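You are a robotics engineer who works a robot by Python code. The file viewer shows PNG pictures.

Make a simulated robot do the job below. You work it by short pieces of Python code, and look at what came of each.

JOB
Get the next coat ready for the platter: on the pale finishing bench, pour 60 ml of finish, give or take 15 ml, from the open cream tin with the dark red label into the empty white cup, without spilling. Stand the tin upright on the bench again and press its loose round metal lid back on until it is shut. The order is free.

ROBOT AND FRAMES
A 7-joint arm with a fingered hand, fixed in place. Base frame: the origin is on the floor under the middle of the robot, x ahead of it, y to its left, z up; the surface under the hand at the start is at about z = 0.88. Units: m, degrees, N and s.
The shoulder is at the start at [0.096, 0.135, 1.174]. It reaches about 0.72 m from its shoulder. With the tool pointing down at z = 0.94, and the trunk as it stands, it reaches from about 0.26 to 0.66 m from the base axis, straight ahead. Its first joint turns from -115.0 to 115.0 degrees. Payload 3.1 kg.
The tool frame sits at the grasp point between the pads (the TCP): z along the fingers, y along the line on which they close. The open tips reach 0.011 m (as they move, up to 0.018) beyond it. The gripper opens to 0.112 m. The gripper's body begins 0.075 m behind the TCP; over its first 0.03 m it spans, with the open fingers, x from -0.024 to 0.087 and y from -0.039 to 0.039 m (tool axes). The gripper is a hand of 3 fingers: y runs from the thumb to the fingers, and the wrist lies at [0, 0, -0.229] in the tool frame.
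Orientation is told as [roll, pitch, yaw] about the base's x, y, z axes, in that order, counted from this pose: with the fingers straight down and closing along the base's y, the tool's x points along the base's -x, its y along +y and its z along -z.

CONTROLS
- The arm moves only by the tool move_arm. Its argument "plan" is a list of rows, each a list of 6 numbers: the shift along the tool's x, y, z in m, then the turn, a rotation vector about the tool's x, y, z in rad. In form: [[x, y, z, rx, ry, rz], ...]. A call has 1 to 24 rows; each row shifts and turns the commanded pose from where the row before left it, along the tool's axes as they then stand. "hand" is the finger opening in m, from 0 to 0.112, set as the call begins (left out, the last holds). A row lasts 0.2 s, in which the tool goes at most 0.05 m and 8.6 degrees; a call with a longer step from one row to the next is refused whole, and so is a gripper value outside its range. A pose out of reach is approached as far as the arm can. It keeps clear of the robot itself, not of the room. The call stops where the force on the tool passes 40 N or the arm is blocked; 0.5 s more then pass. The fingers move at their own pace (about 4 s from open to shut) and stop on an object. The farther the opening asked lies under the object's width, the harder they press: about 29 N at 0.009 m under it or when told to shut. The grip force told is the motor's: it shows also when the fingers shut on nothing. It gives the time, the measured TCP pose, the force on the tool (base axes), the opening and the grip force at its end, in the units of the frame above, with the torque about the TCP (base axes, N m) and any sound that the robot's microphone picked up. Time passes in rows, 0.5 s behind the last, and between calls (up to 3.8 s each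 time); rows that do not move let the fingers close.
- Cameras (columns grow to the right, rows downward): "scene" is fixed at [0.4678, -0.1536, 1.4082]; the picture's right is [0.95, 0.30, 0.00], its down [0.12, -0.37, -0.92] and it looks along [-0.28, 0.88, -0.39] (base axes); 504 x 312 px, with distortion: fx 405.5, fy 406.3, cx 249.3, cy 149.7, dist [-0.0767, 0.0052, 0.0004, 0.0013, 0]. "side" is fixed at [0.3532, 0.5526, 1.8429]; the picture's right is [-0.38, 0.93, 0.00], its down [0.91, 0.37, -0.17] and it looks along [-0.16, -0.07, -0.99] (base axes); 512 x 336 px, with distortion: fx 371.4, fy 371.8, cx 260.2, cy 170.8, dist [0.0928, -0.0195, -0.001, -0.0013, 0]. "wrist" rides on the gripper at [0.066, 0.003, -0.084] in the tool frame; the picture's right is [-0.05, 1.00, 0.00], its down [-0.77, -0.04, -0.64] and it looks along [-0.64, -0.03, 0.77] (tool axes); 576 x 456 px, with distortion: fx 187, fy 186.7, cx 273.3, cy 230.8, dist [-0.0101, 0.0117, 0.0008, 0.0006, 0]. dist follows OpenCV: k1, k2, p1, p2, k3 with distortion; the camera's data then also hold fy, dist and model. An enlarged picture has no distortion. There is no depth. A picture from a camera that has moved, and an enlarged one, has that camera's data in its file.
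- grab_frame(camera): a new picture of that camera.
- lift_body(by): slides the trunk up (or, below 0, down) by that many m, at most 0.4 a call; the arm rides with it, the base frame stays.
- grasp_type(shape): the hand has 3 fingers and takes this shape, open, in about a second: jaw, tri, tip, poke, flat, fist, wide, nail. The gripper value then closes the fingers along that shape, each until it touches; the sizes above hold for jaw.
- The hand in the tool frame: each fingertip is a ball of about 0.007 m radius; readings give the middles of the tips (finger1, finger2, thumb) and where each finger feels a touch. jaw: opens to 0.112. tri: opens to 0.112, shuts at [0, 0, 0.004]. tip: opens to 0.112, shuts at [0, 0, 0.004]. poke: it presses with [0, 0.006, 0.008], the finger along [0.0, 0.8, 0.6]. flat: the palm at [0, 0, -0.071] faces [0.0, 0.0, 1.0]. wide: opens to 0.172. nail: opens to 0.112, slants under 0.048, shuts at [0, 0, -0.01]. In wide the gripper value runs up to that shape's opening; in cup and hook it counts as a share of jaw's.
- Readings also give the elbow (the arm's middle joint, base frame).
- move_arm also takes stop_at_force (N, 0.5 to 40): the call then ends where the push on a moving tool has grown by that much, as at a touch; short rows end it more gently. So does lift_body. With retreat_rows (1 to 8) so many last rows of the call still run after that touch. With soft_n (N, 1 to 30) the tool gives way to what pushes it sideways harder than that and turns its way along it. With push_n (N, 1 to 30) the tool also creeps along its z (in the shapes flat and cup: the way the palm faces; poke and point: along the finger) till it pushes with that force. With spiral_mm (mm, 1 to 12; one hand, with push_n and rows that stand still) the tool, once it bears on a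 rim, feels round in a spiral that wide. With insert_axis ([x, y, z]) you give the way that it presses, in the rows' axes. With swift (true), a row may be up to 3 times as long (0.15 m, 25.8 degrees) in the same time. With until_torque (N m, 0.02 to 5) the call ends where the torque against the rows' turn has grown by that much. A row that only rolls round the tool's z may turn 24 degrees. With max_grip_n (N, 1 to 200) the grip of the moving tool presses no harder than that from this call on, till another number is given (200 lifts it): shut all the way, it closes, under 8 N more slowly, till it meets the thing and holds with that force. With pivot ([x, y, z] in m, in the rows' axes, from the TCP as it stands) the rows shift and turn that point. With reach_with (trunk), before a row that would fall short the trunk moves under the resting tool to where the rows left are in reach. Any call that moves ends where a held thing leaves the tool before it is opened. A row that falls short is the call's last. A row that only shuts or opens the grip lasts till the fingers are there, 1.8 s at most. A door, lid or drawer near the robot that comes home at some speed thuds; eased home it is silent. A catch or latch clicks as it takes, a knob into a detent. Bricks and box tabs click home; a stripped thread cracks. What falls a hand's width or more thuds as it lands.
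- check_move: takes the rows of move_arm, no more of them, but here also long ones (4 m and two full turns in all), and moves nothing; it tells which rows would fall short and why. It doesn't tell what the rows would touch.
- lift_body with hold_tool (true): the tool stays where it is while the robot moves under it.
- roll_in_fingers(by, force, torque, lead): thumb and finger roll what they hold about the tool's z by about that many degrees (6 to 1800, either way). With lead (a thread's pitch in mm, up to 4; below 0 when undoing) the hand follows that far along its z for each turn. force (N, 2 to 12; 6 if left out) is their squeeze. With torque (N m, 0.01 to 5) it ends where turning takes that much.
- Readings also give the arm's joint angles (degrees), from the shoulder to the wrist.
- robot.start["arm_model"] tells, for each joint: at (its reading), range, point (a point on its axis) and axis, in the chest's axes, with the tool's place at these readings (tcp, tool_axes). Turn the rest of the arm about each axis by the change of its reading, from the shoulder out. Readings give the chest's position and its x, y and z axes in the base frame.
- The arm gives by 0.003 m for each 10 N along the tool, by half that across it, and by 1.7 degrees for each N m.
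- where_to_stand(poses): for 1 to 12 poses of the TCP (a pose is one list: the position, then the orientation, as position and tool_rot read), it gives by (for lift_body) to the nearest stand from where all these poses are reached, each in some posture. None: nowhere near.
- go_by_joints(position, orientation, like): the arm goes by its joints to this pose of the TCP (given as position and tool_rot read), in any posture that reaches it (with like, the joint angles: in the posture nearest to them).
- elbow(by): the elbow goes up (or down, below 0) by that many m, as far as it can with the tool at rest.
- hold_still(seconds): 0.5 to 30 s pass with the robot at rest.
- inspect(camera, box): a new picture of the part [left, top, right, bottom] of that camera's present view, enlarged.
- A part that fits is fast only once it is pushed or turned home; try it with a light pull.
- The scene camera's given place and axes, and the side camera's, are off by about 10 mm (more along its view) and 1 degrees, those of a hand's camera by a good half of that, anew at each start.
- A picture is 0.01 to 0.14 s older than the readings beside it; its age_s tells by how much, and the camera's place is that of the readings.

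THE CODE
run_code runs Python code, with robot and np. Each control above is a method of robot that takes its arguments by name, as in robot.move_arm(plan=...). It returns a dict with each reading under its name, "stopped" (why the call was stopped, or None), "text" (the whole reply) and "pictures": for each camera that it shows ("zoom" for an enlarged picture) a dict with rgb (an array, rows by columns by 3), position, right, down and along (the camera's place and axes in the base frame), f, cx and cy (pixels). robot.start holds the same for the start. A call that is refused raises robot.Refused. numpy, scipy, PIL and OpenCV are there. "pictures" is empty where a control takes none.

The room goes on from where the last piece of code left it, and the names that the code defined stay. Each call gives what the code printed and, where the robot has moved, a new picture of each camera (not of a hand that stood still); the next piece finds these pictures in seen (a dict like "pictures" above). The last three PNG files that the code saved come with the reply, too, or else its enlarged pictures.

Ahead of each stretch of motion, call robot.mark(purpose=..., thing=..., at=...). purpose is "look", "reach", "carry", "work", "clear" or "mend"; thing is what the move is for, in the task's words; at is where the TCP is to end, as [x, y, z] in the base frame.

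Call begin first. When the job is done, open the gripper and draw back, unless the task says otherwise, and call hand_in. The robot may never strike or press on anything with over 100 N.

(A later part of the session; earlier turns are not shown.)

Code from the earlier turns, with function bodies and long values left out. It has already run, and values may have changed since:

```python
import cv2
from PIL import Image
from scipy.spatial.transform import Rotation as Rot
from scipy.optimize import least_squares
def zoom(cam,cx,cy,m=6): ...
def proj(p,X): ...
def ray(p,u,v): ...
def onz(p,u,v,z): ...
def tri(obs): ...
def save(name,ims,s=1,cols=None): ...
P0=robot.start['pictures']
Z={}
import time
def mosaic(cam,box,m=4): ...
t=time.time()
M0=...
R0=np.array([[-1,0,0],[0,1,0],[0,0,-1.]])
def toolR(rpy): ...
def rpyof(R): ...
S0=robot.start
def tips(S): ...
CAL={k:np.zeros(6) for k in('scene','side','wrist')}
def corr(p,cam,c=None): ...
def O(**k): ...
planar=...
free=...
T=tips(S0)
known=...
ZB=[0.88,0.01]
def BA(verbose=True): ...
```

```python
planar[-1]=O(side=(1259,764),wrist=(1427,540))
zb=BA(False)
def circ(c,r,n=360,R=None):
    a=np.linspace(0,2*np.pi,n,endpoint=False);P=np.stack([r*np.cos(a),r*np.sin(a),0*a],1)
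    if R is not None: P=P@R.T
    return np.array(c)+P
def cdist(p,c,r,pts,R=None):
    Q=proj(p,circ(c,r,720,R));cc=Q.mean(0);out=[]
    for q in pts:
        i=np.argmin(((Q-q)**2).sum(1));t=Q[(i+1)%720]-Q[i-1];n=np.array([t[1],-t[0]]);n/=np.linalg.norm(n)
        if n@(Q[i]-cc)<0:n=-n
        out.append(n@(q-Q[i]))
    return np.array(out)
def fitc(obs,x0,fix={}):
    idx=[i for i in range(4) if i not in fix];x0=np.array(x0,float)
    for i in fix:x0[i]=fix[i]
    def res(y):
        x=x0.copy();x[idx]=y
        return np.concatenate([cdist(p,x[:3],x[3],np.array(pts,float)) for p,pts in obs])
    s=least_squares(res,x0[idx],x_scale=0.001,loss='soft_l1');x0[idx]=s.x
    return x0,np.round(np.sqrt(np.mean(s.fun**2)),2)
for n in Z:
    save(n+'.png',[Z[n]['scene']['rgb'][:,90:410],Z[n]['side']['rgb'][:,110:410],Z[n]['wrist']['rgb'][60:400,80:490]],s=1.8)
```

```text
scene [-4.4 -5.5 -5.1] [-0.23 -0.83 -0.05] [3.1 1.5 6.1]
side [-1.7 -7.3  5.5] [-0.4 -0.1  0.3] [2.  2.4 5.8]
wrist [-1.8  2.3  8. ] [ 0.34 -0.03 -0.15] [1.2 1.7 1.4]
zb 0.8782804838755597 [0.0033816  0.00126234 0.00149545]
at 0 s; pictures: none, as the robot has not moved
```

View /workdir/runs/start0/tin.png

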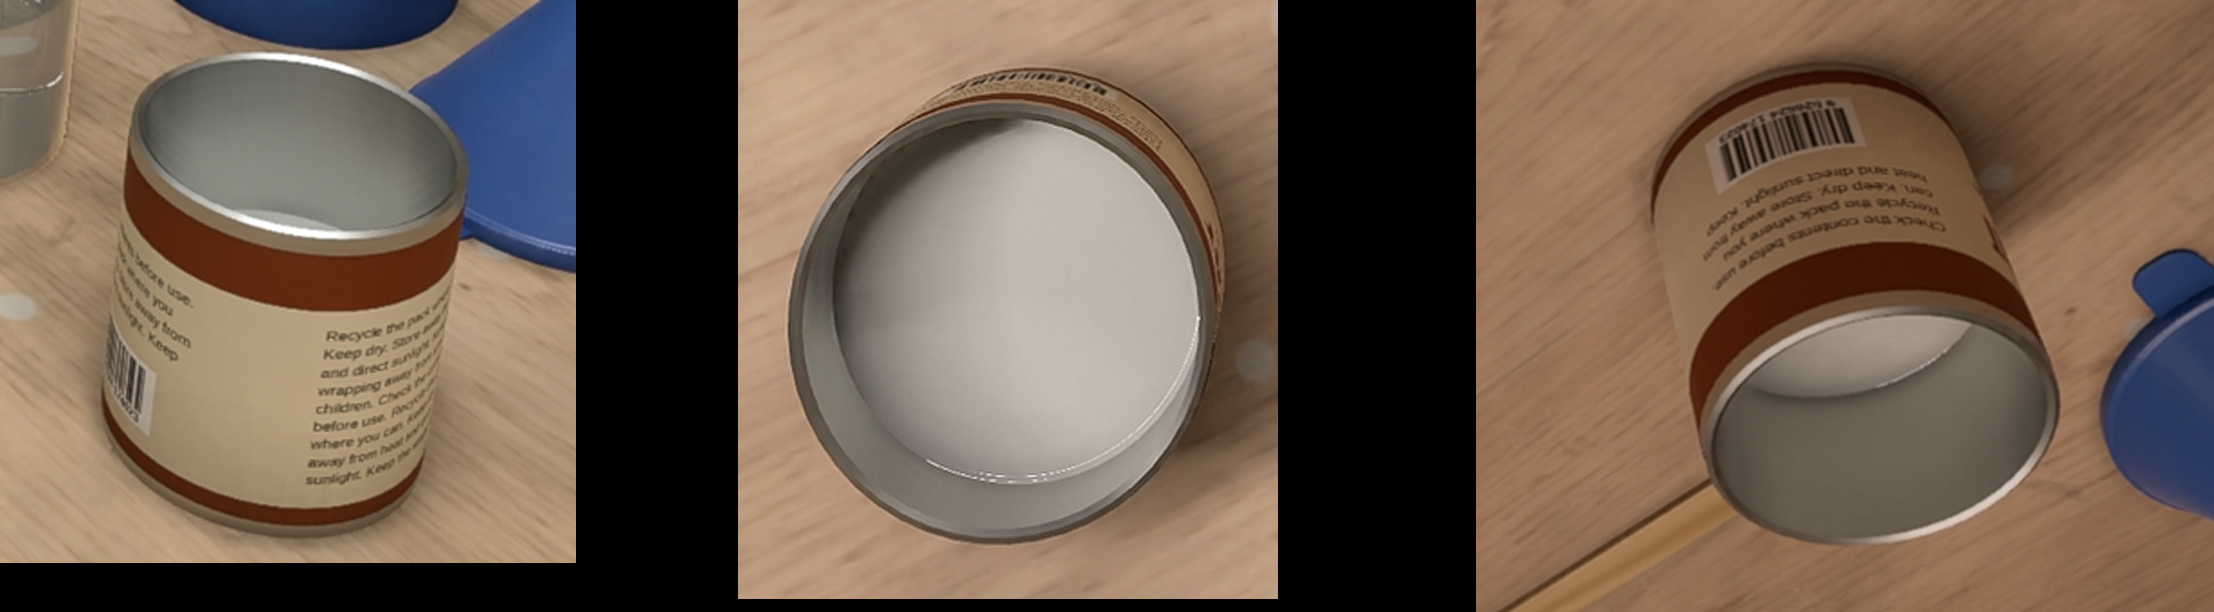

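View /workdir/runs/start0/lid.png

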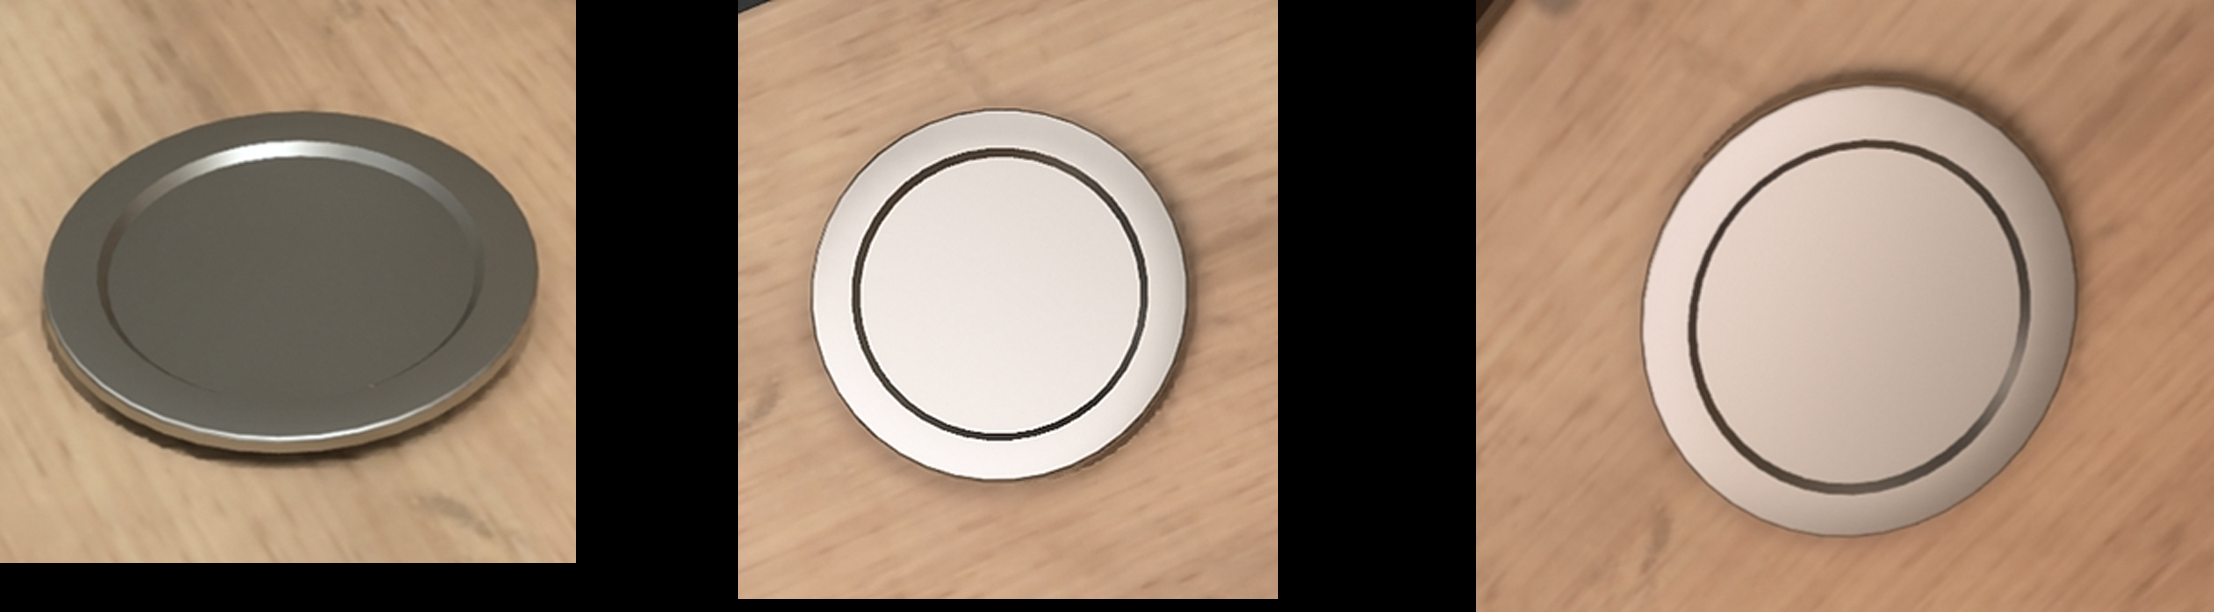

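View /workdir/runs/start0/cup.png

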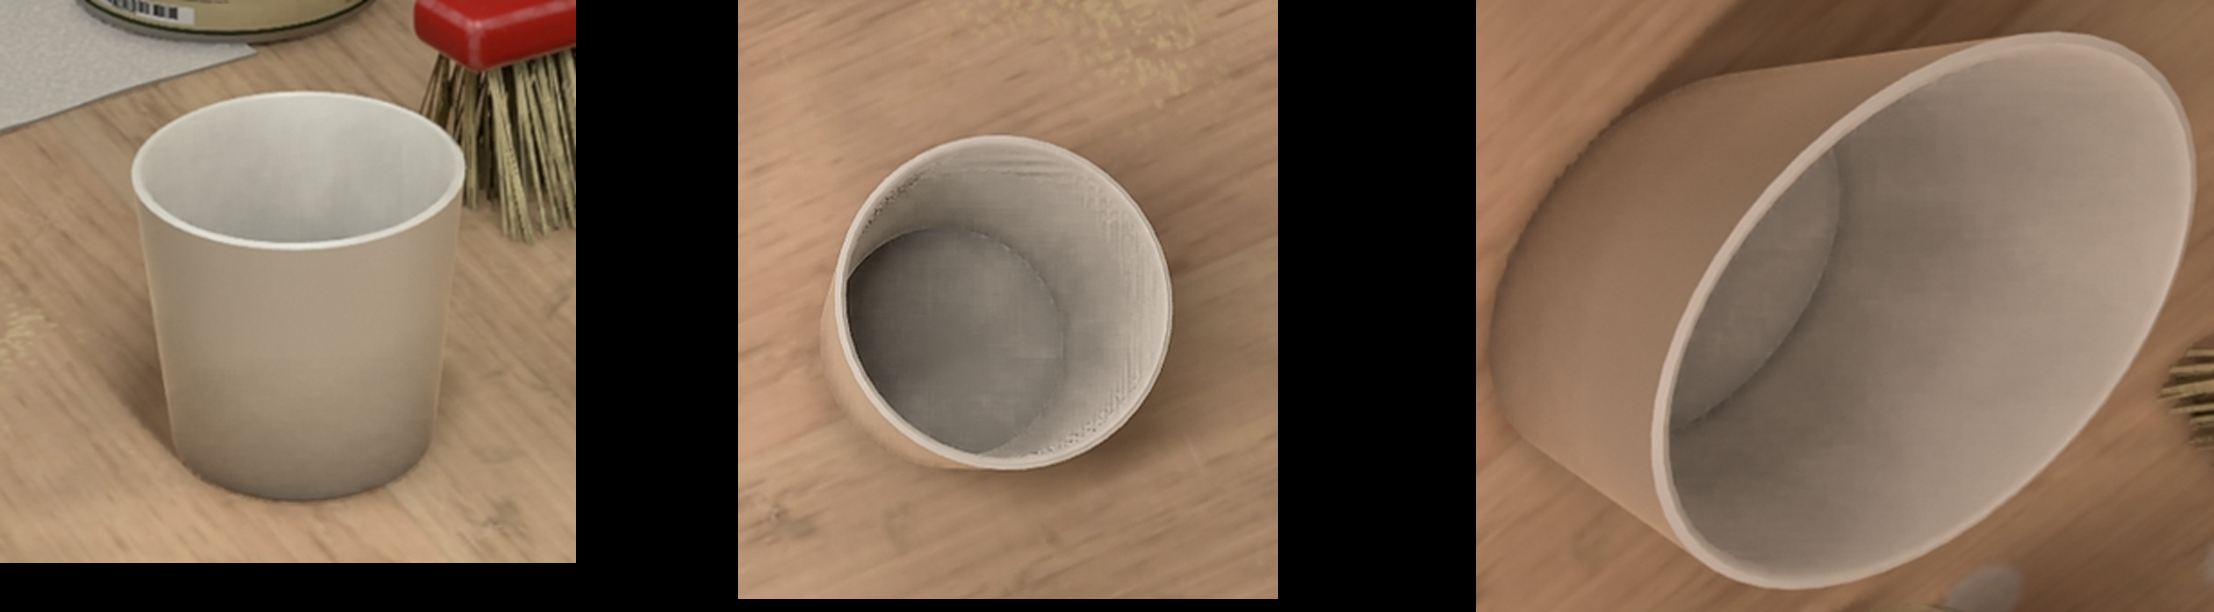

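```python
def cv(n,cam,pts):
    ox,x0,y0={'scene':(0,90,0),'side':(738,110,0),'wrist':(1476,80,60)}[cam]
    p=np.array(pts,float);p[:,0]=(p[:,0]-ox+.5)/1.8-.5+x0;p[:,1]=(p[:,1]+.5)/1.8-.5+y0
    return (corr(Z[n][cam],cam),p)
def measure():
    G={}
    G['tin_out']=fitc([cv('tin','scene',[(131,122),(270,52),(467,175),(335,239),(200,203),(400,92)]),cv('tin','side',[(788,328),(1000,544),(1214,325),(1000,105)]),cv('tin','wrist',[(1702,440),(1855,545),(2059,405),(1905,307)])],[.48,.53,.97,.045])
    G['tin_in']=fitc([cv('tin','side',[(803,328),(1000,529),(1200,325),(1000,119)]),cv('tin','scene',[(146,124),(272,65),(335,231),(456,176)]),cv('tin','wrist',[(1714,440),(1905,316),(2046,405),(1857,533)])],[.48,.53,.97,.042])
    G['liq']=fitc([cv('tin','side',[(833,297),(1015,485),(880,424),(1150,425)]),cv('tin','scene',[(232,210),(280,211),(320,219),(345,230)]),cv('tin','wrist',[(1745,385),(1810,398),(1880,389),(1935,362),(1972,326)])],[.48,.53,.93,.042])
    c=G['tin_out'][0]
    G['tin_bot']=fitc([cv('tin','scene',[(104,425),(160,492),(300,537),(380,515)]),cv('tin','wrist',[(1820,62),(1700,115),(1652,200)])],[.48,.53,.88,.045],{3:c[3]})
    G['lid']=fitc([cv('lid','scene',[(43,292),(295,110),(538,265),(280,438)]),cv('lid','side',[(810,297),(1000,107),(1189,295),(1000,482)]),cv('lid','wrist',[(1641,330),(1870,84),(2078,295),(1845,538)])],[.23,.44,.885,.045])
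    G['lid_ring']=fitc([cv('lid','scene',[(97,280),(295,140),(484,262)]),cv('lid','side',[(852,297),(1000,148),(1148,295),(1000,441)]),cv('lid','wrist',[(1688,330),(1868,139),(2031,298),(1848,494)])],[.23,.44,.885,.035])
    G['cup']=fitc([cv('cup','scene',[(132,173),(300,91),(465,168),(300,250)]),cv('cup','side',[(835,298),(1000,135),(1172,305),(1008,470)]),cv('cup','wrist',[(1652,440),(1795,590),(2196,185),(2055,32),(2050,457),(1790,163)])],[.15,.68,.95,.037])
    G['cup_bot']=fitc([cv('cup','scene',[(176,450),(220,485),(300,499),(380,484),(428,445)]),cv('cup','wrist',[(1490,345),(1520,235),(1600,137),(1680,88)]),cv('cup','side',[(821,340),(845,418)])],[.15,.68,.88,.03])
    G['cup_inbot']=fitc([cv('cup','side',[(940,226),(1065,340),(1030,262),(870,252),(1020,432)]),cv('cup','wrist',[(1835,160),(1839,220),(1800,315),(1740,385),(1680,428)])],[.15,.68,.88,.03])
    for k,v in G.items():print(k,np.round(v[0],4),v[1])
    return {k:v[0] for k,v in G.items()}
G=measure()
cs,cd=corr(M0['scene'],'scene'),corr(M0['side'],'side');cw=corr(M0['wrist'],'wrist')
print('glass',fitc([(cs,[(811,738),(888,700),(966,742),(890,776)]),(cd,[(898,912),(975,835),(1051,912),(975,991)])],[.37,.66,1,.04]))
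print('gold',fitc([(cs,[(682,683),(727,663),(773,684),(727,704)]),(cd,[(1129,780),(1177,730),(1227,780),(1178,831)])],[.25,.72,.96,.03]))
print('clear jar',fitc([(cw,[(453,1040),(541,1040),(495,1072)]),(cd,[(153,912),(220,843),(220,978)])],[.53,.23,.96,.04]))
print('funnel base',onz(cs,1275,992,zb),onz(cd,885,1145,zb),onz(cd,843,1120,zb), 'stick',onz(cs,1345,1140,zb))
print('edge',onz(cd,671,448,zb),onz(cd,14,716,zb),'back',onz(cs,742,513,zb),onz(cs,1610,1018,zb))
```

```text
tin_out [0.4776 0.5286 0.9764 0.044 ] 0.8
tin_in [0.4778 0.5287 0.9754 0.0409] 1.17
liq [0.4782 0.5287 0.9258 0.0404] 0.46
tin_bot [0.4776 0.5293 0.8794 0.044 ] 1.23
lid [0.2264 0.4369 0.8851 0.0459] 0.48
lid_ring [0.2264 0.437  0.8852 0.036 ] 0.41
cup [0.1552 0.6706 0.9479 0.0381] 0.79
cup_bot [0.1551 0.6704 0.8789 0.0304] 0.52
cup_inbot [0.155  0.6704 0.8804 0.0283] 0.64
glass (array([0.36192231, 0.65666186, 0.98648364, 0.0428659 ]), np.float64(1.21))
gold (array([0.24800979, 0.74283354, 0.96299315, 0.02881247]), np.float64(0.65))
clear jar (array([0.53181431, 0.24454655, 0.9265526 , 0.03960635]), np.float64(4.67))
funnel base [0.57959433 0.63638106 0.87828048] [0.51494885 0.66940932 0.87828048] [0.51103985 0.64002991 0.87828048] stick [0.6054831  0.52559156 0.87828048]
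edge [0.15854137 0.37608472 0.87828048] [0.48122456 0.05206339 0.87828048] back [0.13001846 1.27563912 0.87828048] [0.7444072  0.66696846 0.87828048]
at 0 s; pictures: none, as the robot has not moved
```

```python
AM=S0['arm_model'];AT=np.array(AM['at']);RG=np.array(AM['range'])
CH=np.array(S0['chest position']);CA=np.array(S0['chest axes']).T
def fk(q,ch=None,pts=False):
    ch=CH if ch is None else np.array(ch)
    R=np.eye(3);t=np.zeros(3);J=[]
    for i in range(7):
        p=np.array(AM['point'][i]);a=np.array(AM['axis'][i]);a=a/np.linalg.norm(a)
        J.append((ch+CA@(R@p+t),CA@R@a))
        Ri=Rot.from_rotvec(a*np.radians(q[i]-AT[i])).as_matrix()
        t=t+R@(p-Ri@p);R=R@Ri
    P=ch+CA@(R@np.array(AM['tcp'])+t);RR=CA@R@np.array(AM['tool_axes']).T
    return (P,RR,J) if pts else (P,RR)
def ik(P,R,q0,ch=None,it=60,w1=1.0):
    q=np.array(q0,float);W=np.array([w1,1,1,1,1,1,1.])
    for _ in range(it):
        p,r,J=fk(q,ch,True)
        e=np.r_[P-p,0.3*Rot.from_matrix(R@r.T).as_rotvec()]
        if np.linalg.norm(e)<1e-5:break
        A=np.stack([np.r_[np.cross(a,p-o),0.3*a] for o,a in J],1)*W
        dq=W*(A.T@np.linalg.solve(A@A.T+1e-5*np.eye(6),e));m=np.abs(dq).max()
        q=np.clip(q+np.degrees(dq*min(1,0.2/m)),RG[:,0],RG[:,1])
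    return q,np.linalg.norm(e)
print(fk(S0['joint angles']))
def sideR(az,ph):
    a,p=np.radians([az,ph]);z=np.array([np.cos(a)*np.cos(p),np.sin(a)*np.cos(p),-np.sin(p)]);y=np.array([np.sin(a),-np.cos(a),0]);return np.stack([np.cross(y,z),y,z],1)
# finger geometry
Rs=toolR(S0['tool_rot']);Ps=np.array(S0['position'])
def ontoolx(p,u,v,x):
    o=Rs.T@(p['position']-Ps);d=Rs.T@ray(p,u,v);return np.round(o+d*(x-o[0])/d[0],4)
print('thumb hubs',ontoolx(cw,128,919,.009),ontoolx(cw,103,1097,.010),'f1 hubs',ontoolx(cw,1225,816,.019),ontoolx(cw,1305,1002,.020))
print('scene',ontoolx(cs,242,310,-.01),ontoolx(cs,231,391,-.009),ontoolx(cs,383,257,-.02),ontoolx(cs,395,317,-.019))
print('chest corner',[np.round(onz(cd,350,255,z),3) for z in (.95,1.0,1.05)], tri([(cd,358,218),(cw,56,479)]))
# volume kept against tilt
def kept(th,r=.0407,H=.095,head=0):
    x=np.linspace(-r,r,2001);t=np.radians(th)
    h=np.clip(H+head/np.cos(t)-(r-x)*np.tan(t),0,H)
    return np.sum(h*2*np.sqrt(np.maximum(r*r-x*x,0)))*(x[1]-x[0])*1e6
V0=np.pi*.0407**2*(.095-.0502)*1e6
print(V0,[(t,round(V0-kept(t))) for t in range(48,66)])
for ph in (20,25,30,35):
    print(ph,np.round(ik(np.array([.4776,.5287,.928]),sideR(52,ph),[-52,0,70,70,0,-40,90])[0]))
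```

```text
(array([0.15499196, 0.38774889, 1.24608324]), array([[-9.99999612e-01, -3.74149101e-04,  9.21633994e-04],
       [-3.68884058e-04,  1.00001461e+00,  3.44311311e-03],
       [-9.22463998e-04,  3.44279026e-03, -1.00001428e+00]]))
thumb hubs [ 0.009  -0.0606 -0.015 ] [ 0.01   -0.0479 -0.0408] f1 hubs [ 0.019   0.0544 -0.0174] [ 0.02    0.0445 -0.0433]
scene [-0.01   -0.0505 -0.0397] [-0.009  -0.0612 -0.0129] [-0.02    0.044  -0.0413] [-0.019   0.0542 -0.0145]
chest corner [array([0.133, 0.153, 0.95 ]), array([0.145, 0.175, 1.   ]), array([0.157, 0.198, 1.05 ])] (array([0.13020933, 0.18295739, 1.02712786]), [np.float64(0.0007), np.float64(0.0007)])
233.1399533005741 [(48, -26), (49, -18), (50, -9), (51, 0), (52, 9), (53, 18), (54, 27), (55, 36), (56, 44), (57, 53), (58, 61), (59, 69), (60, 78), (61, 85), (62, 93), (63, 101), (64, 108), (65, 116)]
20 [-52.   0.  75.  92.  -0. -57.  90.]
25 [-52.   0.  72.  93.  -0. -49.  90.]
30 [-52.   0.  69.  92.  -0. -41.  90.]
35 [-52.  -0.  67.  91.  -1. -32.  90.]
at 0 s; pictures: none, as the robot has not moved
```

```python
from scipy.spatial.transform import Slerp
def Rz(a): return Rot.from_euler('z',a,degrees=True).as_matrix()
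def dirv(a): return np.array([np.cos(np.radians(a)),np.sin(np.radians(a)),0])
UP=np.array([0,0,1.])
def tiltR(psi,th): return Rot.from_rotvec(np.cross(UP,dirv(psi))*np.radians(th)).as_matrix()
CUP=G['cup'][:3]
def pourpose(az,ph,psi,th,s=0.018,h=0.027,d=0.048):
    Tt=tiltR(psi,th);lip=CUP-s*dirv(psi)+h*UP
    return lip-Tt@(0.044*dirv(psi)+d*UP),Tt@sideR(az,ph)
def sim(poses,q,n=10,show=True,w1=1.0):
    out=[]
    for (P1,R1),(P2,R2) in zip(poses[:-1],poses[1:]):
        sl=Slerp([0,1],Rot.from_matrix([R1,R2]))
        for t in np.linspace(0,1,n+1)[1:]:
            q,e=ik(P1+(P2-P1)*t,sl(t).as_matrix(),q,w1=w1);out.append(q)
        if show:
            J=fk(q,pts=True)[2];print('  ',np.round(q),round(e,4),'wrist',np.round(J[5][0],3),'elb',np.round(J[3][0],2))
    return np.array(out)
for ph,az,psi in [(25,85,40),(25,90,30),(25,75,30),(25,95,50),(25,65,120)]:
    print(ph,az,psi)
    q=ik(np.array([.4776,.5287,.928]),sideR(52,ph),[-52,0,70,70,0,-40,90])[0]
    pre=CUP-0.105*dirv(psi);pre[2]=0.975
    poses=[(np.array([.4776,.5287,.928]),sideR(52,ph)),(np.array([.3,.52,.975]),sideR(65,ph)),(pre,sideR(az,ph))]+[pourpose(az,ph,psi,t) for t in (45,52,60)]
    Q=sim(poses,q);print('  min|J6|',np.abs(Q[:,5]).min().round(),'max step',np.abs(np.diff(Q,axis=0)).max(0).round(1))
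```

```text
25 85 40
   [-61.  -6.  55. 130.   3. -70.  90.] 0.0 wrist [0.212 0.332 1.072] elb [0.21 0.32 1.3 ]
   [-81. -14.  56. 121.  11. -62.  89.] 0.0 wrist [0.057 0.397 1.072] elb [0.06 0.35 1.3 ]
   [-77.  -2.  50.  97. -85. -24. 172.] 0.1145 wrist [0.159 0.482 1.144] elb [0.13 0.33 1.32]
   [ -82.    7.   51.   91. -106.  -31.  172.] 0.2329 wrist [0.175 0.496 1.155] elb [0.13 0.34 1.31]
   [ -85.   13.   54.   81. -120.  -41.  172.] 0.3233 wrist [0.195 0.513 1.164] elb [0.14 0.34 1.3 ]
  min|J6| 19.0 max step [ 7.7 12.6  2.3  4.5 21.6  6.  18.2]
25 90 30
   [-61.  -6.  55. 130.   3. -70.  90.] 0.0 wrist [0.212 0.332 1.072] elb [0.21 0.32 1.3 ]
   [-79. -15.  57. 116.   5. -58.  89.] 0.0 wrist [0.064 0.411 1.072] elb [0.07 0.35 1.29]
   [-64. -18.  56.  96. -60. -32. 172.] 0.0029 wrist [0.169 0.471 1.114] elb [0.15 0.34 1.3 ]
   [-72.  -5.  55.  94. -76. -36. 172.] 0.089 wrist [0.184 0.48  1.121] elb [0.15 0.34 1.3 ]
   [-73.  -1.  57.  89. -88. -41. 172.] 0.1761 wrist [0.202 0.49  1.127] elb [0.16 0.34 1.29]
  min|J6| 32.0 max step [ 3.2  4.7  2.   4.5  9.7  4.2 11.5]
25 75 30
   [-61.  -6.  55. 130.   3. -70.  90.] 0.0 wrist [0.212 0.332 1.072] elb [0.21 0.32 1.3 ]
   [-89. -12.  58. 114.  28. -57.  86.] 0.0 wrist [0.011 0.418 1.072] elb [0.02 0.35 1.29]
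   [-74. -11.  50.  97. -63. -15. 172.] 0.0724 wrist [0.126 0.484 1.144] elb [0.11 0.34 1.32]
   [-82.   2.  50.  94. -94. -22. 172.] 0.2316 wrist [0.144 0.495 1.155] elb [0.12 0.34 1.32]
   [ -85.   10.   52.   87. -112.  -31.  172.] 0.3361 wrist [0.167 0.508 1.164] elb [0.12 0.34 1.31]
  min|J6| 11.0 max step [14.8 22.3  2.2  5.9 30.1  5.4 23.9]
25 95 50
   [-61.  -6.  55. 130.   3. -70.  90.] 0.0 wrist [0.212 0.332 1.072] elb [0.21 0.32 1.3 ]
   [-73. -16.  56. 123.  -6. -64.  90.] 0.0 wrist [0.106 0.384 1.072] elb [0.1  0.35 1.3 ]
   [ -78.    5.   52.   93. -101.  -32.  172.] 0.1362 wrist [0.191 0.486 1.144] elb [0.15 0.33 1.31]
   [ -83.   12.   54.   84. -117.  -40.  172.] 0.2318 wrist [0.205 0.502 1.155] elb [0.15 0.34 1.3 ]
   [ -85.   16.   58.   73. -127.  -51.  172.] 0.313 wrist [0.222 0.522 1.164] elb [0.15 0.34 1.29]
  min|J6| 25.0 max step [12.3 18.5  2.3  5.3 18.   6.4 17.7]
25 65 120
   [-61.  -6.  55. 130.   3. -70.  90.] 0.0 wrist [0.212 0.332 1.072] elb [0.21 0.32 1.3 ]
   [-76.  -8.  56. 121.  20. -62.  89.] 0.0 wrist [0.12  0.392 1.072] elb [0.12 0.35 1.3 ]
   [-95.   7.  55.  92.  88. -37.  -6.] 0.0 wrist [0.058 0.5   1.124] elb [0.05 0.35 1.3 ]
   [-96.   7.  57.  86. 100. -41. -23.] 0.0 wrist [0.048 0.517 1.133] elb [0.05 0.35 1.29]
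   [-97.   6.  59.  78. 110. -48. -39.] 0.0 wrist [0.037 0.536 1.14 ] elb [0.04 0.36 1.28]
  min|J6| 35.0 max step [ 2.6  2.4  2.   4.6  9.6  5.1 12.6]
at 0 s; pictures: none, as the robot has not moved
```

```python
TIN=G['tin_out'][:3].copy()
Rg=sideR(54,25);Pg=np.array([TIN[0],TIN[1],0.928])
Ppre=Pg-0.085*Rg[:,2]
qpre,e=ik(Ppre,Rg,[-53,0,60,110,0,-60,90]);print(Ppre,rpyof(Rg),qpre.round(1),e)
q0=np.array(S0['joint angles'])
for t in np.linspace(0,1,9):
    p,r,J=fk(q0+(qpre-q0)*t,pts=True);print(p.round(3),J[5][0].round(3),J[3][0].round(3))
print(robot.where_to_stand(poses=[list(Ppre)+list(rpyof(Rg)),list(Pg)+list(rpyof(Rg))]+[list(pourpose(65,25,115,t)[0])+list(rpyof(pourpose(65,25,115,t)[1])) for t in (30,60)])['text'])
```

```text
[0.43228686 0.4662894  0.96392255] [   0.   65. -126.] [-50.3   0.4  58.4 121.8  -4.  -65.2  90. ] 3.900969690678799e-08
[0.155 0.388 1.246] [0.155 0.387 1.475] [0.104 0.168 1.428]
[0.198 0.445 1.196] [0.186 0.414 1.422] [0.122 0.193 1.422]
[0.243 0.488 1.146] [0.218 0.428 1.366] [0.142 0.216 1.412]
[0.288 0.516 1.099] [0.247 0.43  1.307] [0.165 0.236 1.399]
[0.329 0.53  1.057] [0.273 0.421 1.25 ] [0.189 0.253 1.382]
[0.366 0.531 1.021] [0.293 0.401 1.195] [0.214 0.265 1.362]
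[0.396 0.519 0.993] [0.306 0.373 1.144] [0.24  0.272 1.34 ]
[0.418 0.497 0.974] [0.312 0.338 1.099] [0.265 0.275 1.315]
[0.432 0.466 0.964] [0.31  0.299 1.061] [0.289 0.274 1.288]
by: 0.0
at 0 s; pictures: scene, wrist, side
```

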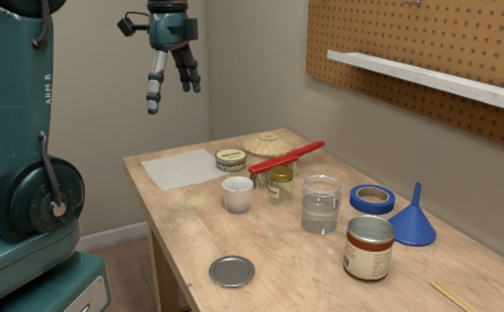

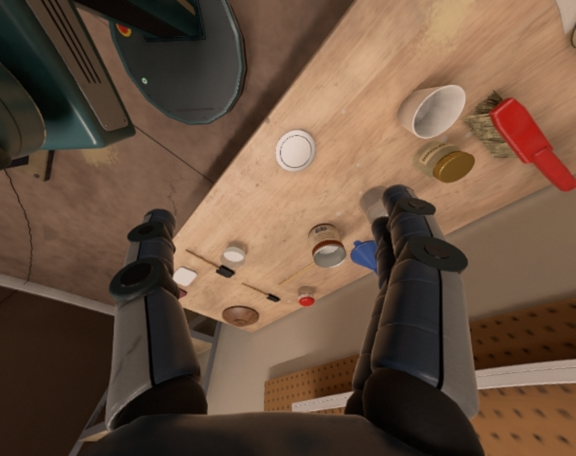

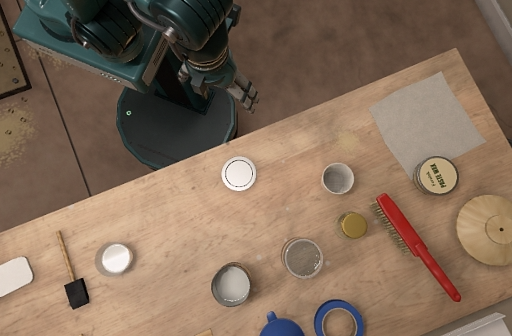

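```python
def handpts(w=0.112):
    d=(0.112-w)/2;out=[]
    for x,ch in [(.01,[(.029,-.08),(.0443-.45*d,-.042),(.0543-.76*d,-.016),(.0625-d,.005)]),(-.01,[(.029,-.08),(.0443-.45*d,-.042),(.0543-.76*d,-.016),(.0625-d,.005)]),(0,[(-.026,-.08),(-.049+.45*d,-.04),(-.061+.76*d,-.014),(-.063+d,.004)])]:
        for a,b in zip(ch[:-1],ch[1:]):
            for t in np.linspace(0,1,5): out.append([x,a[0]+(b[0]-a[0])*t,a[1]+(b[1]-a[1])*t,.0095])
    out+=[[.075,0,-.093,.02],[0,0,-.11,.04],[0,0,-.16,.042],[0,0,-.229,.05],[-.055,0,-.105,.025]]
    return np.array(out)
def cylclear(X,r,c,R,top):
    dr=np.linalg.norm(X[:,:2]-np.array(c[:2]),axis=1)-R;dz=X[:,2]-top
    return (np.where((dr<0)&(dz<0),np.maximum(dr,dz),np.hypot(np.maximum(dr,0),np.maximum(dz,0)))-r).min()
OBS={'tin':(TIN,.044,.977),'glass':((.362,.657),.048,.99),'gold':((.248,.743),.036,.965),'cup':(CUP,.038,.948),'clear':((.532,.245),.042,.97),'bench':((0,0),9,.878)}
def clear(P,R,w=0.112):
    h=handpts(w);X=P+h[:,:3]@R.T
    return {k:round(float(cylclear(X,h[:,3],*v)),3) for k,v in OBS.items()}
Ppre=Pg-0.10*Rg[:,2]+0.015*UP
qpre,e=ik(Ppre,Rg,[-53,0,60,110,0,-60,90]);print(Ppre,qpre.round(1))
for t in np.linspace(.5,1,9): print(clear(*fk(q0+(qpre-q0)*t)))
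for th in (30,40,45,50,55,60):
    P,R=pourpose(65,25,115,th);print(th,P.round(3),clear(P,R,.088))
```

```text
[0.42429614 0.45529112 0.98526183] [-50.2   0.4  52.6 128.3  -4.2 -65.9  89.9]
{'tin': 0.108, 'glass': 0.106, 'gold': 0.209, 'cup': 0.179, 'clear': 0.259, 'bench': 0.145}
{'tin': 0.084, 'glass': 0.099, 'gold': 0.196, 'cup': 0.174, 'clear': 0.236, 'bench': 0.127}
{'tin': 0.063, 'glass': 0.093, 'gold': 0.19, 'cup': 0.174, 'clear': 0.216, 'bench': 0.113}
{'tin': 0.046, 'glass': 0.084, 'gold': 0.188, 'cup': 0.179, 'clear': 0.197, 'bench': 0.102}
{'tin': 0.031, 'glass': 0.08, 'gold': 0.191, 'cup': 0.187, 'clear': 0.181, 'bench': 0.094}
{'tin': 0.021, 'glass': 0.08, 'gold': 0.198, 'cup': 0.197, 'clear': 0.168, 'bench': 0.09}
{'tin': 0.023, 'glass': 0.084, 'gold': 0.207, 'cup': 0.209, 'clear': 0.158, 'bench': 0.088}
{'tin': 0.034, 'glass': 0.093, 'gold': 0.219, 'cup': 0.222, 'clear': 0.147, 'bench': 0.087}
{'tin': 0.051, 'glass': 0.105, 'gold': 0.234, 'cup': 0.237, 'clear': 0.128, 'bench': 0.077}
30 [0.189 0.598 0.955] {'tin': 0.194, 'glass': 0.085, 'gold': 0.107, 'cup': 0.007, 'clear': 0.394, 'bench': 0.046}
40 [0.19  0.596 0.966] {'tin': 0.194, 'glass': 0.085, 'gold': 0.108, 'cup': 0.012, 'clear': 0.394, 'bench': 0.051}
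45 [0.19  0.595 0.972] {'tin': 0.195, 'glass': 0.086, 'gold': 0.108, 'cup': 0.015, 'clear': 0.395, 'bench': 0.054}
50 [0.19  0.595 0.978] {'tin': 0.197, 'glass': 0.087, 'gold': 0.109, 'cup': 0.018, 'clear': 0.397, 'bench': 0.057}
55 [0.19  0.596 0.983] {'tin': 0.199, 'glass': 0.088, 'gold': 0.109, 'cup': 0.02, 'clear': 0.4, 'bench': 0.061}
60 [0.19  0.597 0.989] {'tin': 0.203, 'glass': 0.09, 'gold': 0.109, 'cup': 0.022, 'clear': 0.404, 'bench': 0.065}
at 0 s; pictures: none, as the robot has not moved
```

```python
robot.mark(purpose='reach',thing='open cream tin with the dark red label',at=[float(v) for v in Pg])
S1=robot.go_by_joints(position=[float(v) for v in Ppre],orientation=[float(v) for v in rpyof(Rg)],like=[float(v) for v in qpre])
print(S1['text']);print(fk(S1['joint angles'],S1['chest position'])[0])
```

```text
clock: 4.1
position: [0.4245, 0.456, 0.9846]
tool_rot: [0.1, 65.0, -126.1]
wrist_force: [-0.1, -1.5, -0.9]
ft_torque: [-0.02, -0.01, -0.01]
grip_width: 0.1116
grip_force: 0.1
shape: jaw
fingertips: [[0.0109, 0.0629, 0.0055], [-0.0098, 0.0614, 0.0047], [0.0002, -0.064, 0.0029]]
joint angles: [-48.6, -2.0, 52.3, 129.6, -3.2, -67.1, 90.0]
elbow: [0.283, 0.2649, 1.312]
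trunk travel left (down, up): [-0.771, 0.219]
chest position: [0.0008, 0.0048, 1.1934]
chest axes: [[1.0, 0.0, -0.0009], [0.0, 1.0, -0.0032], [0.0009, 0.0032, 1.0]]
[0.42383922 0.45342047 0.98699612]
at 4 s; pictures: scene, wrist, side
```

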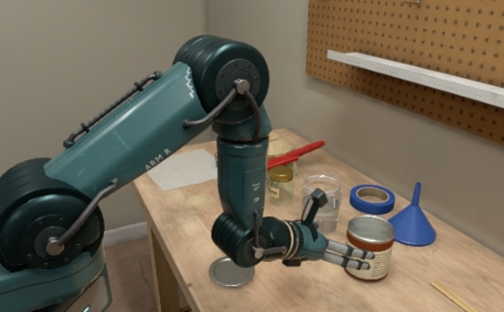

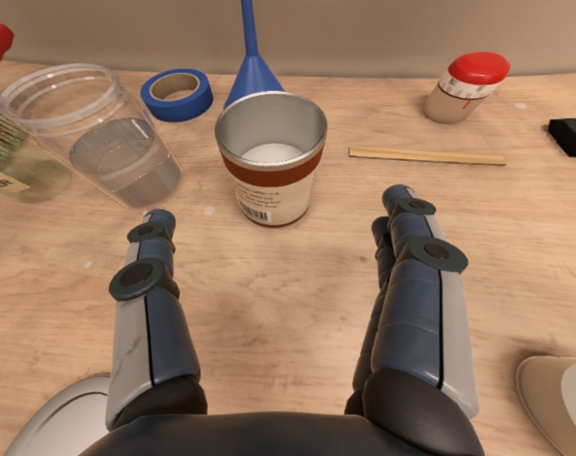

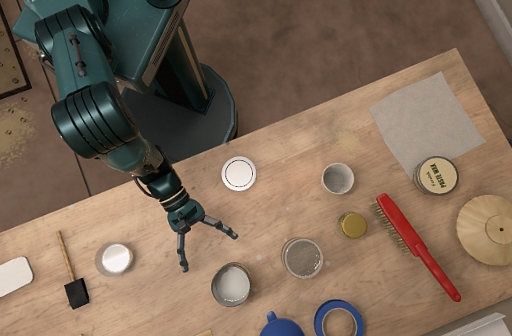

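```python
W1=mosaic('wrist',[40,60,560,290],3)
D1=zoom('side',215,258,4);C1=zoom('scene',350,240,4)
def draw(p,cam,circles=(),pts=(),s=1):
    q=corr(p,cam);im=cv2.resize(p['rgb'].astype(np.uint8),None,fx=s,fy=s,interpolation=cv2.INTER_CUBIC)
    for c in circles:
        for u in proj(q,circ(c[:3],c[3],48) if np.ndim(c)==1 else c):
            if np.abs(u).max()<5000: cv2.circle(im,tuple(np.round((u+.5)*s-.5).astype(int).tolist()),1,(0,255,0),-1)
    for X in pts:
        u=proj(q,X)[0];cv2.drawMarker(im,tuple(np.round((u+.5)*s-.5).astype(int).tolist()),(255,0,255),cv2.MARKER_CROSS,9,1)
    return im
spots=[tri([(corr(p,c),*uv) for c,p,uv in o])[0] for o in planar]
save('a1.png',draw(W1,'wrist',[G['tin_out'],G['liq'],G['tin_bot']],list(tips(S1))+spots[1:4]))
save('a2.png',[draw(D1,'side',[],tips(S1),2),draw(C1,'scene',[],tips(S1),2)])
```

```text
at 4 s; pictures: a1.png
```

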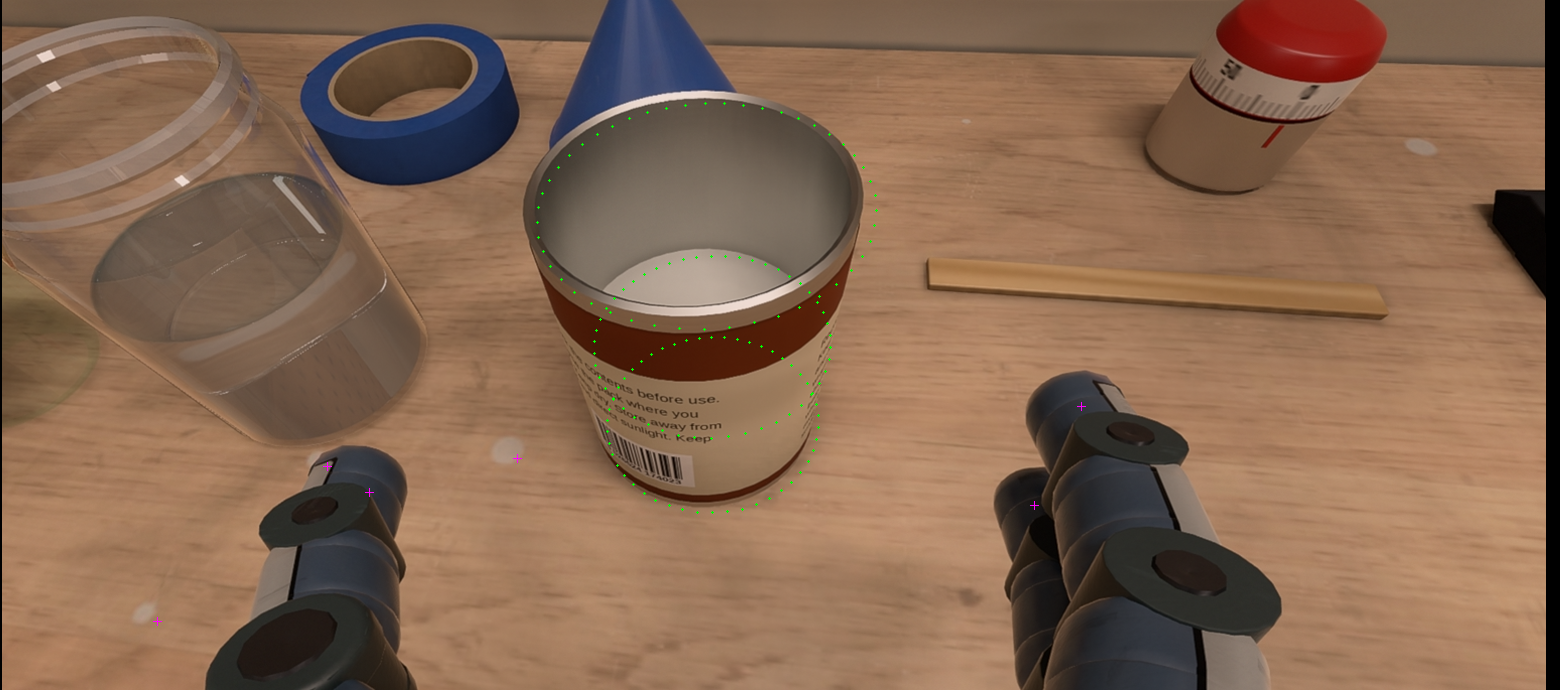

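View /workdir/runs/start0/a2.png

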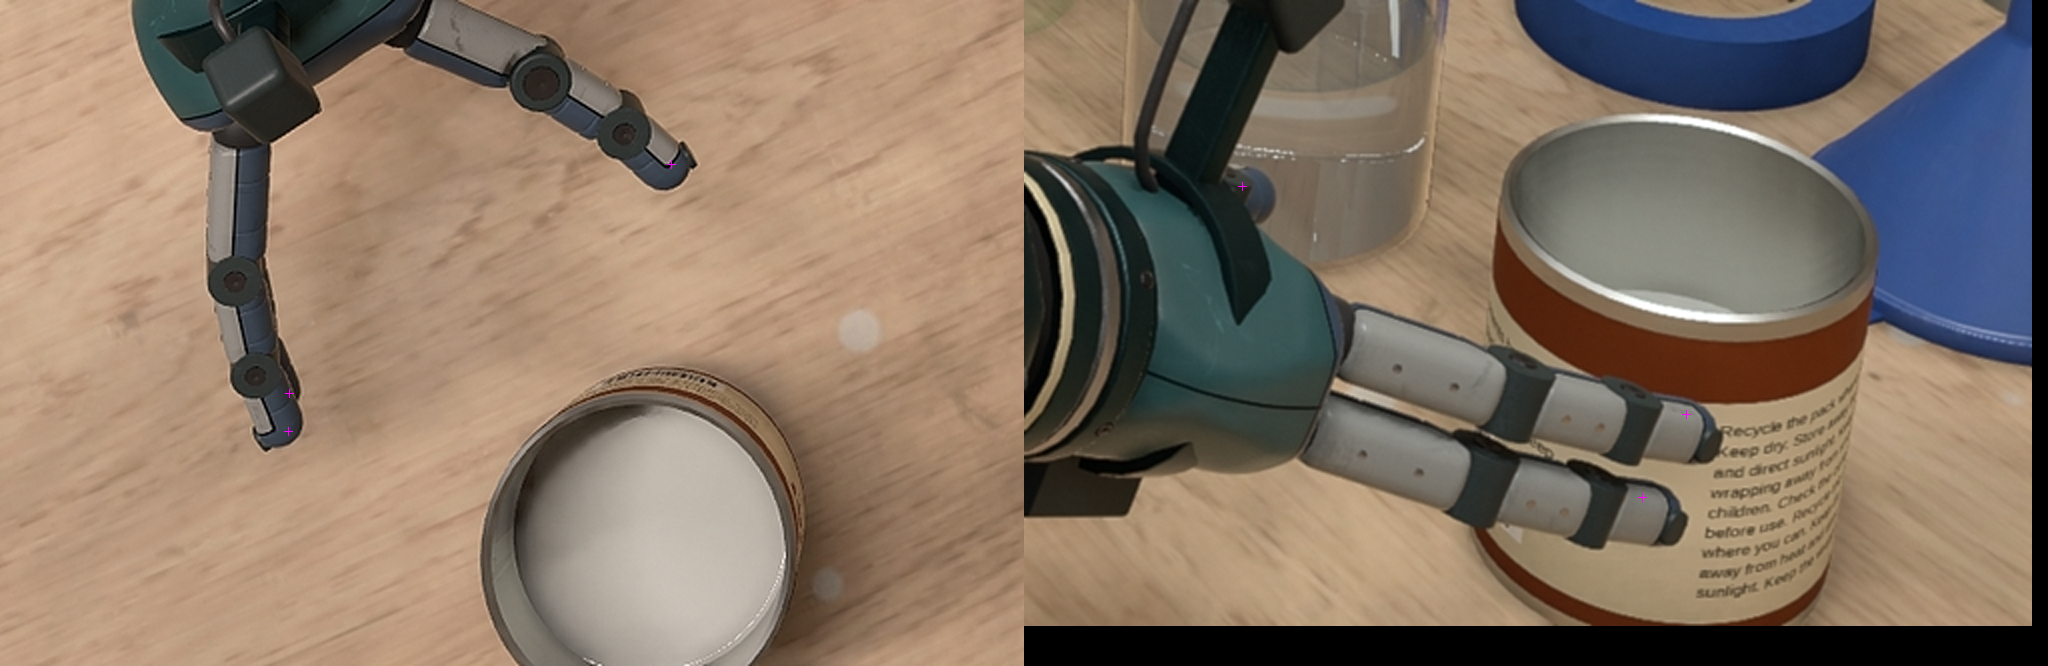

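```python
def ortho(q,c,half,res=0.0007,z=None):
    n=int(half/res);g=np.arange(-n,n+1)*res;xx,yy=np.meshgrid(g+c[0],g+c[1])
    X=np.stack([xx.ravel(),yy.ravel(),np.full(xx.size,zb if z is None else z)],1)
    if ((X-q['position'])@q['along']).min()<0.02: return None
    u=proj(q,X).reshape(*xx.shape,2).astype(np.float32);h,w=q['rgb'].shape[:2]
    if u.min()<3 or u[...,0].max()>w-4 or u[...,1].max()>h-4: return None
    im=cv2.remap(q['rgb'].astype(np.float32)[...,2]+q['rgb'][...,1],u[...,0],u[...,1],cv2.INTER_LINEAR)
    return cv2.GaussianBlur(im,(0,0),1.2)-cv2.GaussianBlur(im,(0,0),6)
def match(p,cam,thr=0.75,step=0.035,sr=0.008):
    q=corr(p,cam);ref=corr(M0['side'],'side');out=[];res=.0007
    avoid=[(.478,.529,.08),(.362,.657,.085),(.248,.743,.07),(.155,.67,.07),(.226,.437,.07),(.53,.245,.075),(.57,.69,.09),(.49,.8,.09),(.2,.85,.1),(.07,.9,.09),(.3,.9,.08)]
    for x in np.arange(-.1,.7,step):
        for y in np.arange(.1,.85,step):
            if x+y<.58 or any(np.hypot(x-a,y-b)<r for a,b,r in avoid):continue
            b=ortho(q,(x,y),.018+sr)
            if b is None: continue
            a=ortho(ref,(x,y),.018)
            if a is None: continue
            m=cv2.matchTemplate(b,a,cv2.TM_CCOEFF_NORMED);_,mx,_,(i,j)=cv2.minMaxLoc(m)
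            if mx<thr or min(i,j)==0 or max(i,j)==m.shape[0]-1:continue
            di=(m[j,i-1]-m[j,i+1])/2/(m[j,i-1]+m[j,i+1]-2*mx);dj=(m[j-1,i]-m[j+1,i])/2/(m[j-1,i]+m[j+1,i]-2*mx)
            o=(np.array([i+di,j+dj])-(m.shape[0]-1)/2)*res
            out.append(np.r_[proj(ref,[x,y,zb])[0],proj(q,[x+o[0],y+o[1],zb])[0]])
    return np.array(out)
VIEWS=[dict(cam='scene',p=M0['scene']),dict(cam='wrist',p=M0['wrist']),dict(cam='wrist',p=W1)]
for v in VIEWS: v['m']=match(v['p'],v['cam']);print(len(v['m']))
def h2(u,v,ox=0): return ((u-ox+.5)/2-.5,(v+.5)/2-.5)
T1=tips(S1)
KN=[(X,c,p,uv,.0012) for X,o,s in known for c,p,uv in o]+[(T1[0],'side',D1,h2(279,424),.001),(T1[2],'side',D1,h2(665,165),.001),(T1[0],'scene',C1,h2(1690,432,1024),.0012),(T1[1],'scene',C1,h2(1654,514,1024),.0012),(T1[2],'scene',C1,h2(1248,194,1024),.0012)]
for X,uv in zip(T1,[(1072,416),(1035,507),(357,487)]): KN.append((X,'wrist',W1,uv,.0015))
CIRC=[dict(x=G['tin_out'].copy(),obs=[('scene',Z['tin']['scene'],cv('tin','scene',[(131,122),(270,52),(467,175),(335,239),(200,203),(400,92)])[1],None),('side',Z['tin']['side'],cv('tin','side',[(788,328),(1000,544),(1214,325),(1000,105)])[1],None),('wrist',W1,np.array([(523,208),(700,91),(863,195),(690,316.)]),2)])]
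def onzs(q,uv,z):
    d=((uv[:,:1]-q['cx'])*q['right']+(uv[:,1:]-q['cy'])*q['down'])/q['f']+q['along'];return q['position']+d*((z-q['position'][2])/d[:,2])[:,None]
def BA2():
    global zb
    cams=['scene','side','wrist'];nv=len(VIEWS)
    x0=np.concatenate([CAL[c] for c in cams]+[[zb],np.zeros(6*nv)]+[c['x'] for c in CIRC]+[tri([(corr(p,c),*uv) for c,p,uv in o])[0] for o in free])
    def res(x,show=False):
        C={c:x[6*i:6*i+6] for i,c in enumerate(cams)};z=x[18];r=[[(z-ZB[0])/ZB[1]]];D=x[19:19+6*nv].reshape(-1,6);k=19+6*nv
        for c in cams: r.append(C[c]/((0.6 if c=='wrist' else 1)*np.array([.006,.006,.01,.01,.01,.01])))
        ref=corr(M0['side'],'side',C['side'])
        for v,d in zip(VIEWS,D):
            r.append(d/np.array([.0006]*3+[.002]*3)*(1 if v['cam']=='wrist' else 100))
            q=corr(v['p'],v['cam'],C[v['cam']]+d)
            e=(onzs(ref,v['m'][:,:2],z)-onzs(q,v['m'][:,2:],z))[:,:2];r.append(e.ravel()/.0003)
            if show: print(v['cam'],'rms mm',(e.std()*1e3).round(2),(d[:3]*1e3).round(1),np.degrees(d[3:]).round(2))
        for X,c,p,uv,s in KN:
            q=corr(p,c,C[c]);e=(proj(q,X)[0]-uv)*((X-q['position'])@q['along'])/q['f'];r.append(e/s)
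            if show: print(c,(e*1e3).round(1),end=';')
        for ci in CIRC:
            y=x[k:k+4];k+=4
            for c,p,pts,vi in ci['obs']: r.append(cdist(corr(p,c,C[c]+(D[vi] if vi is not None else 0)),y[:3],y[3],pts))
            if show: ci['x']=y.copy();print('\ncirc',y.round(4))
        for o in free:
            X=x[k:k+3];k+=3
            for c,p,uv in o: r.append(proj(corr(p,c,C[c]+(D[1] if c=='wrist' else 0)),X)[0]-uv)
        return np.concatenate(r)
    s=least_squares(res,x0,loss='soft_l1',f_scale=2,x_scale=.01,max_nfev=40);res(s.x,True)
    sd=np.sqrt(np.diag(np.linalg.inv(s.jac.T@s.jac)))
    for i,c in enumerate(cams): CAL[c]=s.x[6*i:6*i+6];print(c,np.round(CAL[c][:3]*1e3,1),np.round(np.degrees(CAL[c][3:]),2),np.round(sd[6*i:6*i+3]*1e3,1))
    zb=s.x[18];print('zb',zb,sd[18])
BA2();G=measure()
```

```text
82
123
9
scene rms mm 0.4 [-0. -0.  0.] [ 0. -0.  0.]
wrist rms mm 0.22 [-0.  -0.2  0.3] [0.08 0.06 0.02]
wrist rms mm 0.22 [-0.   0.6 -0.2] [-0.08 -0.05 -0.05]
scene [-0.8  1.4];side [ 0.2 -0.5];scene [-0.7  0.8];side [-1.2 -0.2];scene [-0.4  0.4];side [-0.1  1.8];side [-0.3 -0.1];scene [ 0.3 -0.8];scene [-1.6 -0.5];scene [-0.6  0.4];wrist [ 0.7 -1.9];wrist [-1.1 -0.6];wrist [0.5 0.2];
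circ [0.4759 0.531  0.9774 0.0438]
scene [-1.9 -8.1 -1.1] [-0.32 -1.05 -0.15] [1.2 0.5 1.1]
side [-1.1 -8.2  8.2] [-0.46 -0.08 -0.04] [0.8 0.9 1.2]
wrist [-0.9  2.5  8.6] [ 0.22  0.13 -0.38] [0.5 0.5 0.6]
zb 0.8797157269402485 0.000673753416434535
tin_out [0.476  0.5306 0.978  0.0438] 1.17
tin_in [0.4762 0.5308 0.9774 0.0406] 1.36
liq [0.4774 0.5309 0.9279 0.0398] 0.72
tin_bot [0.4761 0.5308 0.8818 0.0438] 1.61
lid [0.2266 0.4379 0.8873 0.0457] 0.78
lid_ring [0.2266 0.438  0.8875 0.0358] 0.65
cup [0.1547 0.67   0.9496 0.0378] 0.99
cup_bot [0.1546 0.6696 0.8805 0.0298] 0.72
cup_inbot [0.1546 0.6698 0.8819 0.0284] 1.26
at 4 s; pictures: none, as the robot has not moved
```

```python
TIN=np.array([.476,.531,.9775]);CUP=G['cup'][:3].copy()
S=S1
def pose(S_=None):
    S_=S_ or S;return np.array(S_['position']),toolR(S_['tool_rot'])
CMD=[Ppre.copy(),Rg.copy()]
def torows(poses,start):
    rows=[];P,R=start
    for P2,R2 in poses:
        rows.append([float(v) for v in np.r_[R.T@(P2-P),Rot.from_matrix(R.T@R2).as_rotvec()]]);P,R=P2,R2
    return rows
def ease(n): 
    t=np.arange(1,n+1)/n;return t*t*(3-2*t)
def bez(ctrl,t):
    c=[np.array(x,float) for x in ctrl]
    while len(c)>1:c=[a+(b-a)*t for a,b in zip(c[:-1],c[1:])]
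    return c[0]
def path(P2,R2,n,via=(),start=None):
    P,R=start or CMD;sl=Slerp([0,1],Rot.from_matrix([R,R2]))
    return [(bez([P,*via,P2],t),sl(min(t,1)).as_matrix()) for t in ease(n)]
def run(poses,quiet=False,**k):
    global S
    S=robot.move_arm(plan=torows(poses,CMD),**k)
    CMD[:]=[poses[-1][0].copy(),poses[-1][1].copy()]
    P,R=pose()
    if not quiet: print(S['text'])
    print('stopped',S['stopped'],'err mm',((P-CMD[0])*1e3).round(1),'deg',np.degrees(Rot.from_matrix(R@CMD[1].T).as_rotvec()).round(2))
    if S['stopped']: CMD[:]=[P,R]
    return S
def mark(p,t,at): robot.mark(purpose=p,thing=t,at=[float(v) for v in at])
Pg=np.array([TIN[0],TIN[1],0.930])
mark('reach','open cream tin with the dark red label',Pg)
run(path(Pg,Rg,8,via=[Pg-0.05*Rg[:,2]]))
```

```text
clock: 6.1
position: [0.476, 0.5316, 0.9298]
tool_rot: [0.1, 65.0, -126.1]
wrist_force: [0.6, -0.2, -1.3]
ft_torque: [0.01, -0.02, -0.02]
grip_width: 0.1116
grip_force: 0.0
shape: jaw
fingertips: [[0.0109, 0.0629, 0.0055], [-0.0098, 0.0614, 0.0047], [0.0002, -0.064, 0.0029]]
joint angles: [-49.5, -2.2, 71.1, 94.0, -2.5, -50.3, 90.8]
elbow: [0.2951, 0.2929, 1.2384]
joints allow a turn about the tool's z of: [80.0, -260.0]
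trunk travel left (down, up): [-0.771, 0.219]
chest position: [0.001, 0.0051, 1.1934]
chest axes: [[1.0, 0.0, -0.0011], [0.0, 1.0, -0.0036], [0.0011, 0.0036, 1.0]]
stopped None err mm [ 0.   0.6 -0.2] deg [-0.02 -0.03 -0.19]
at 6 s; pictures: scene, wrist, side
```

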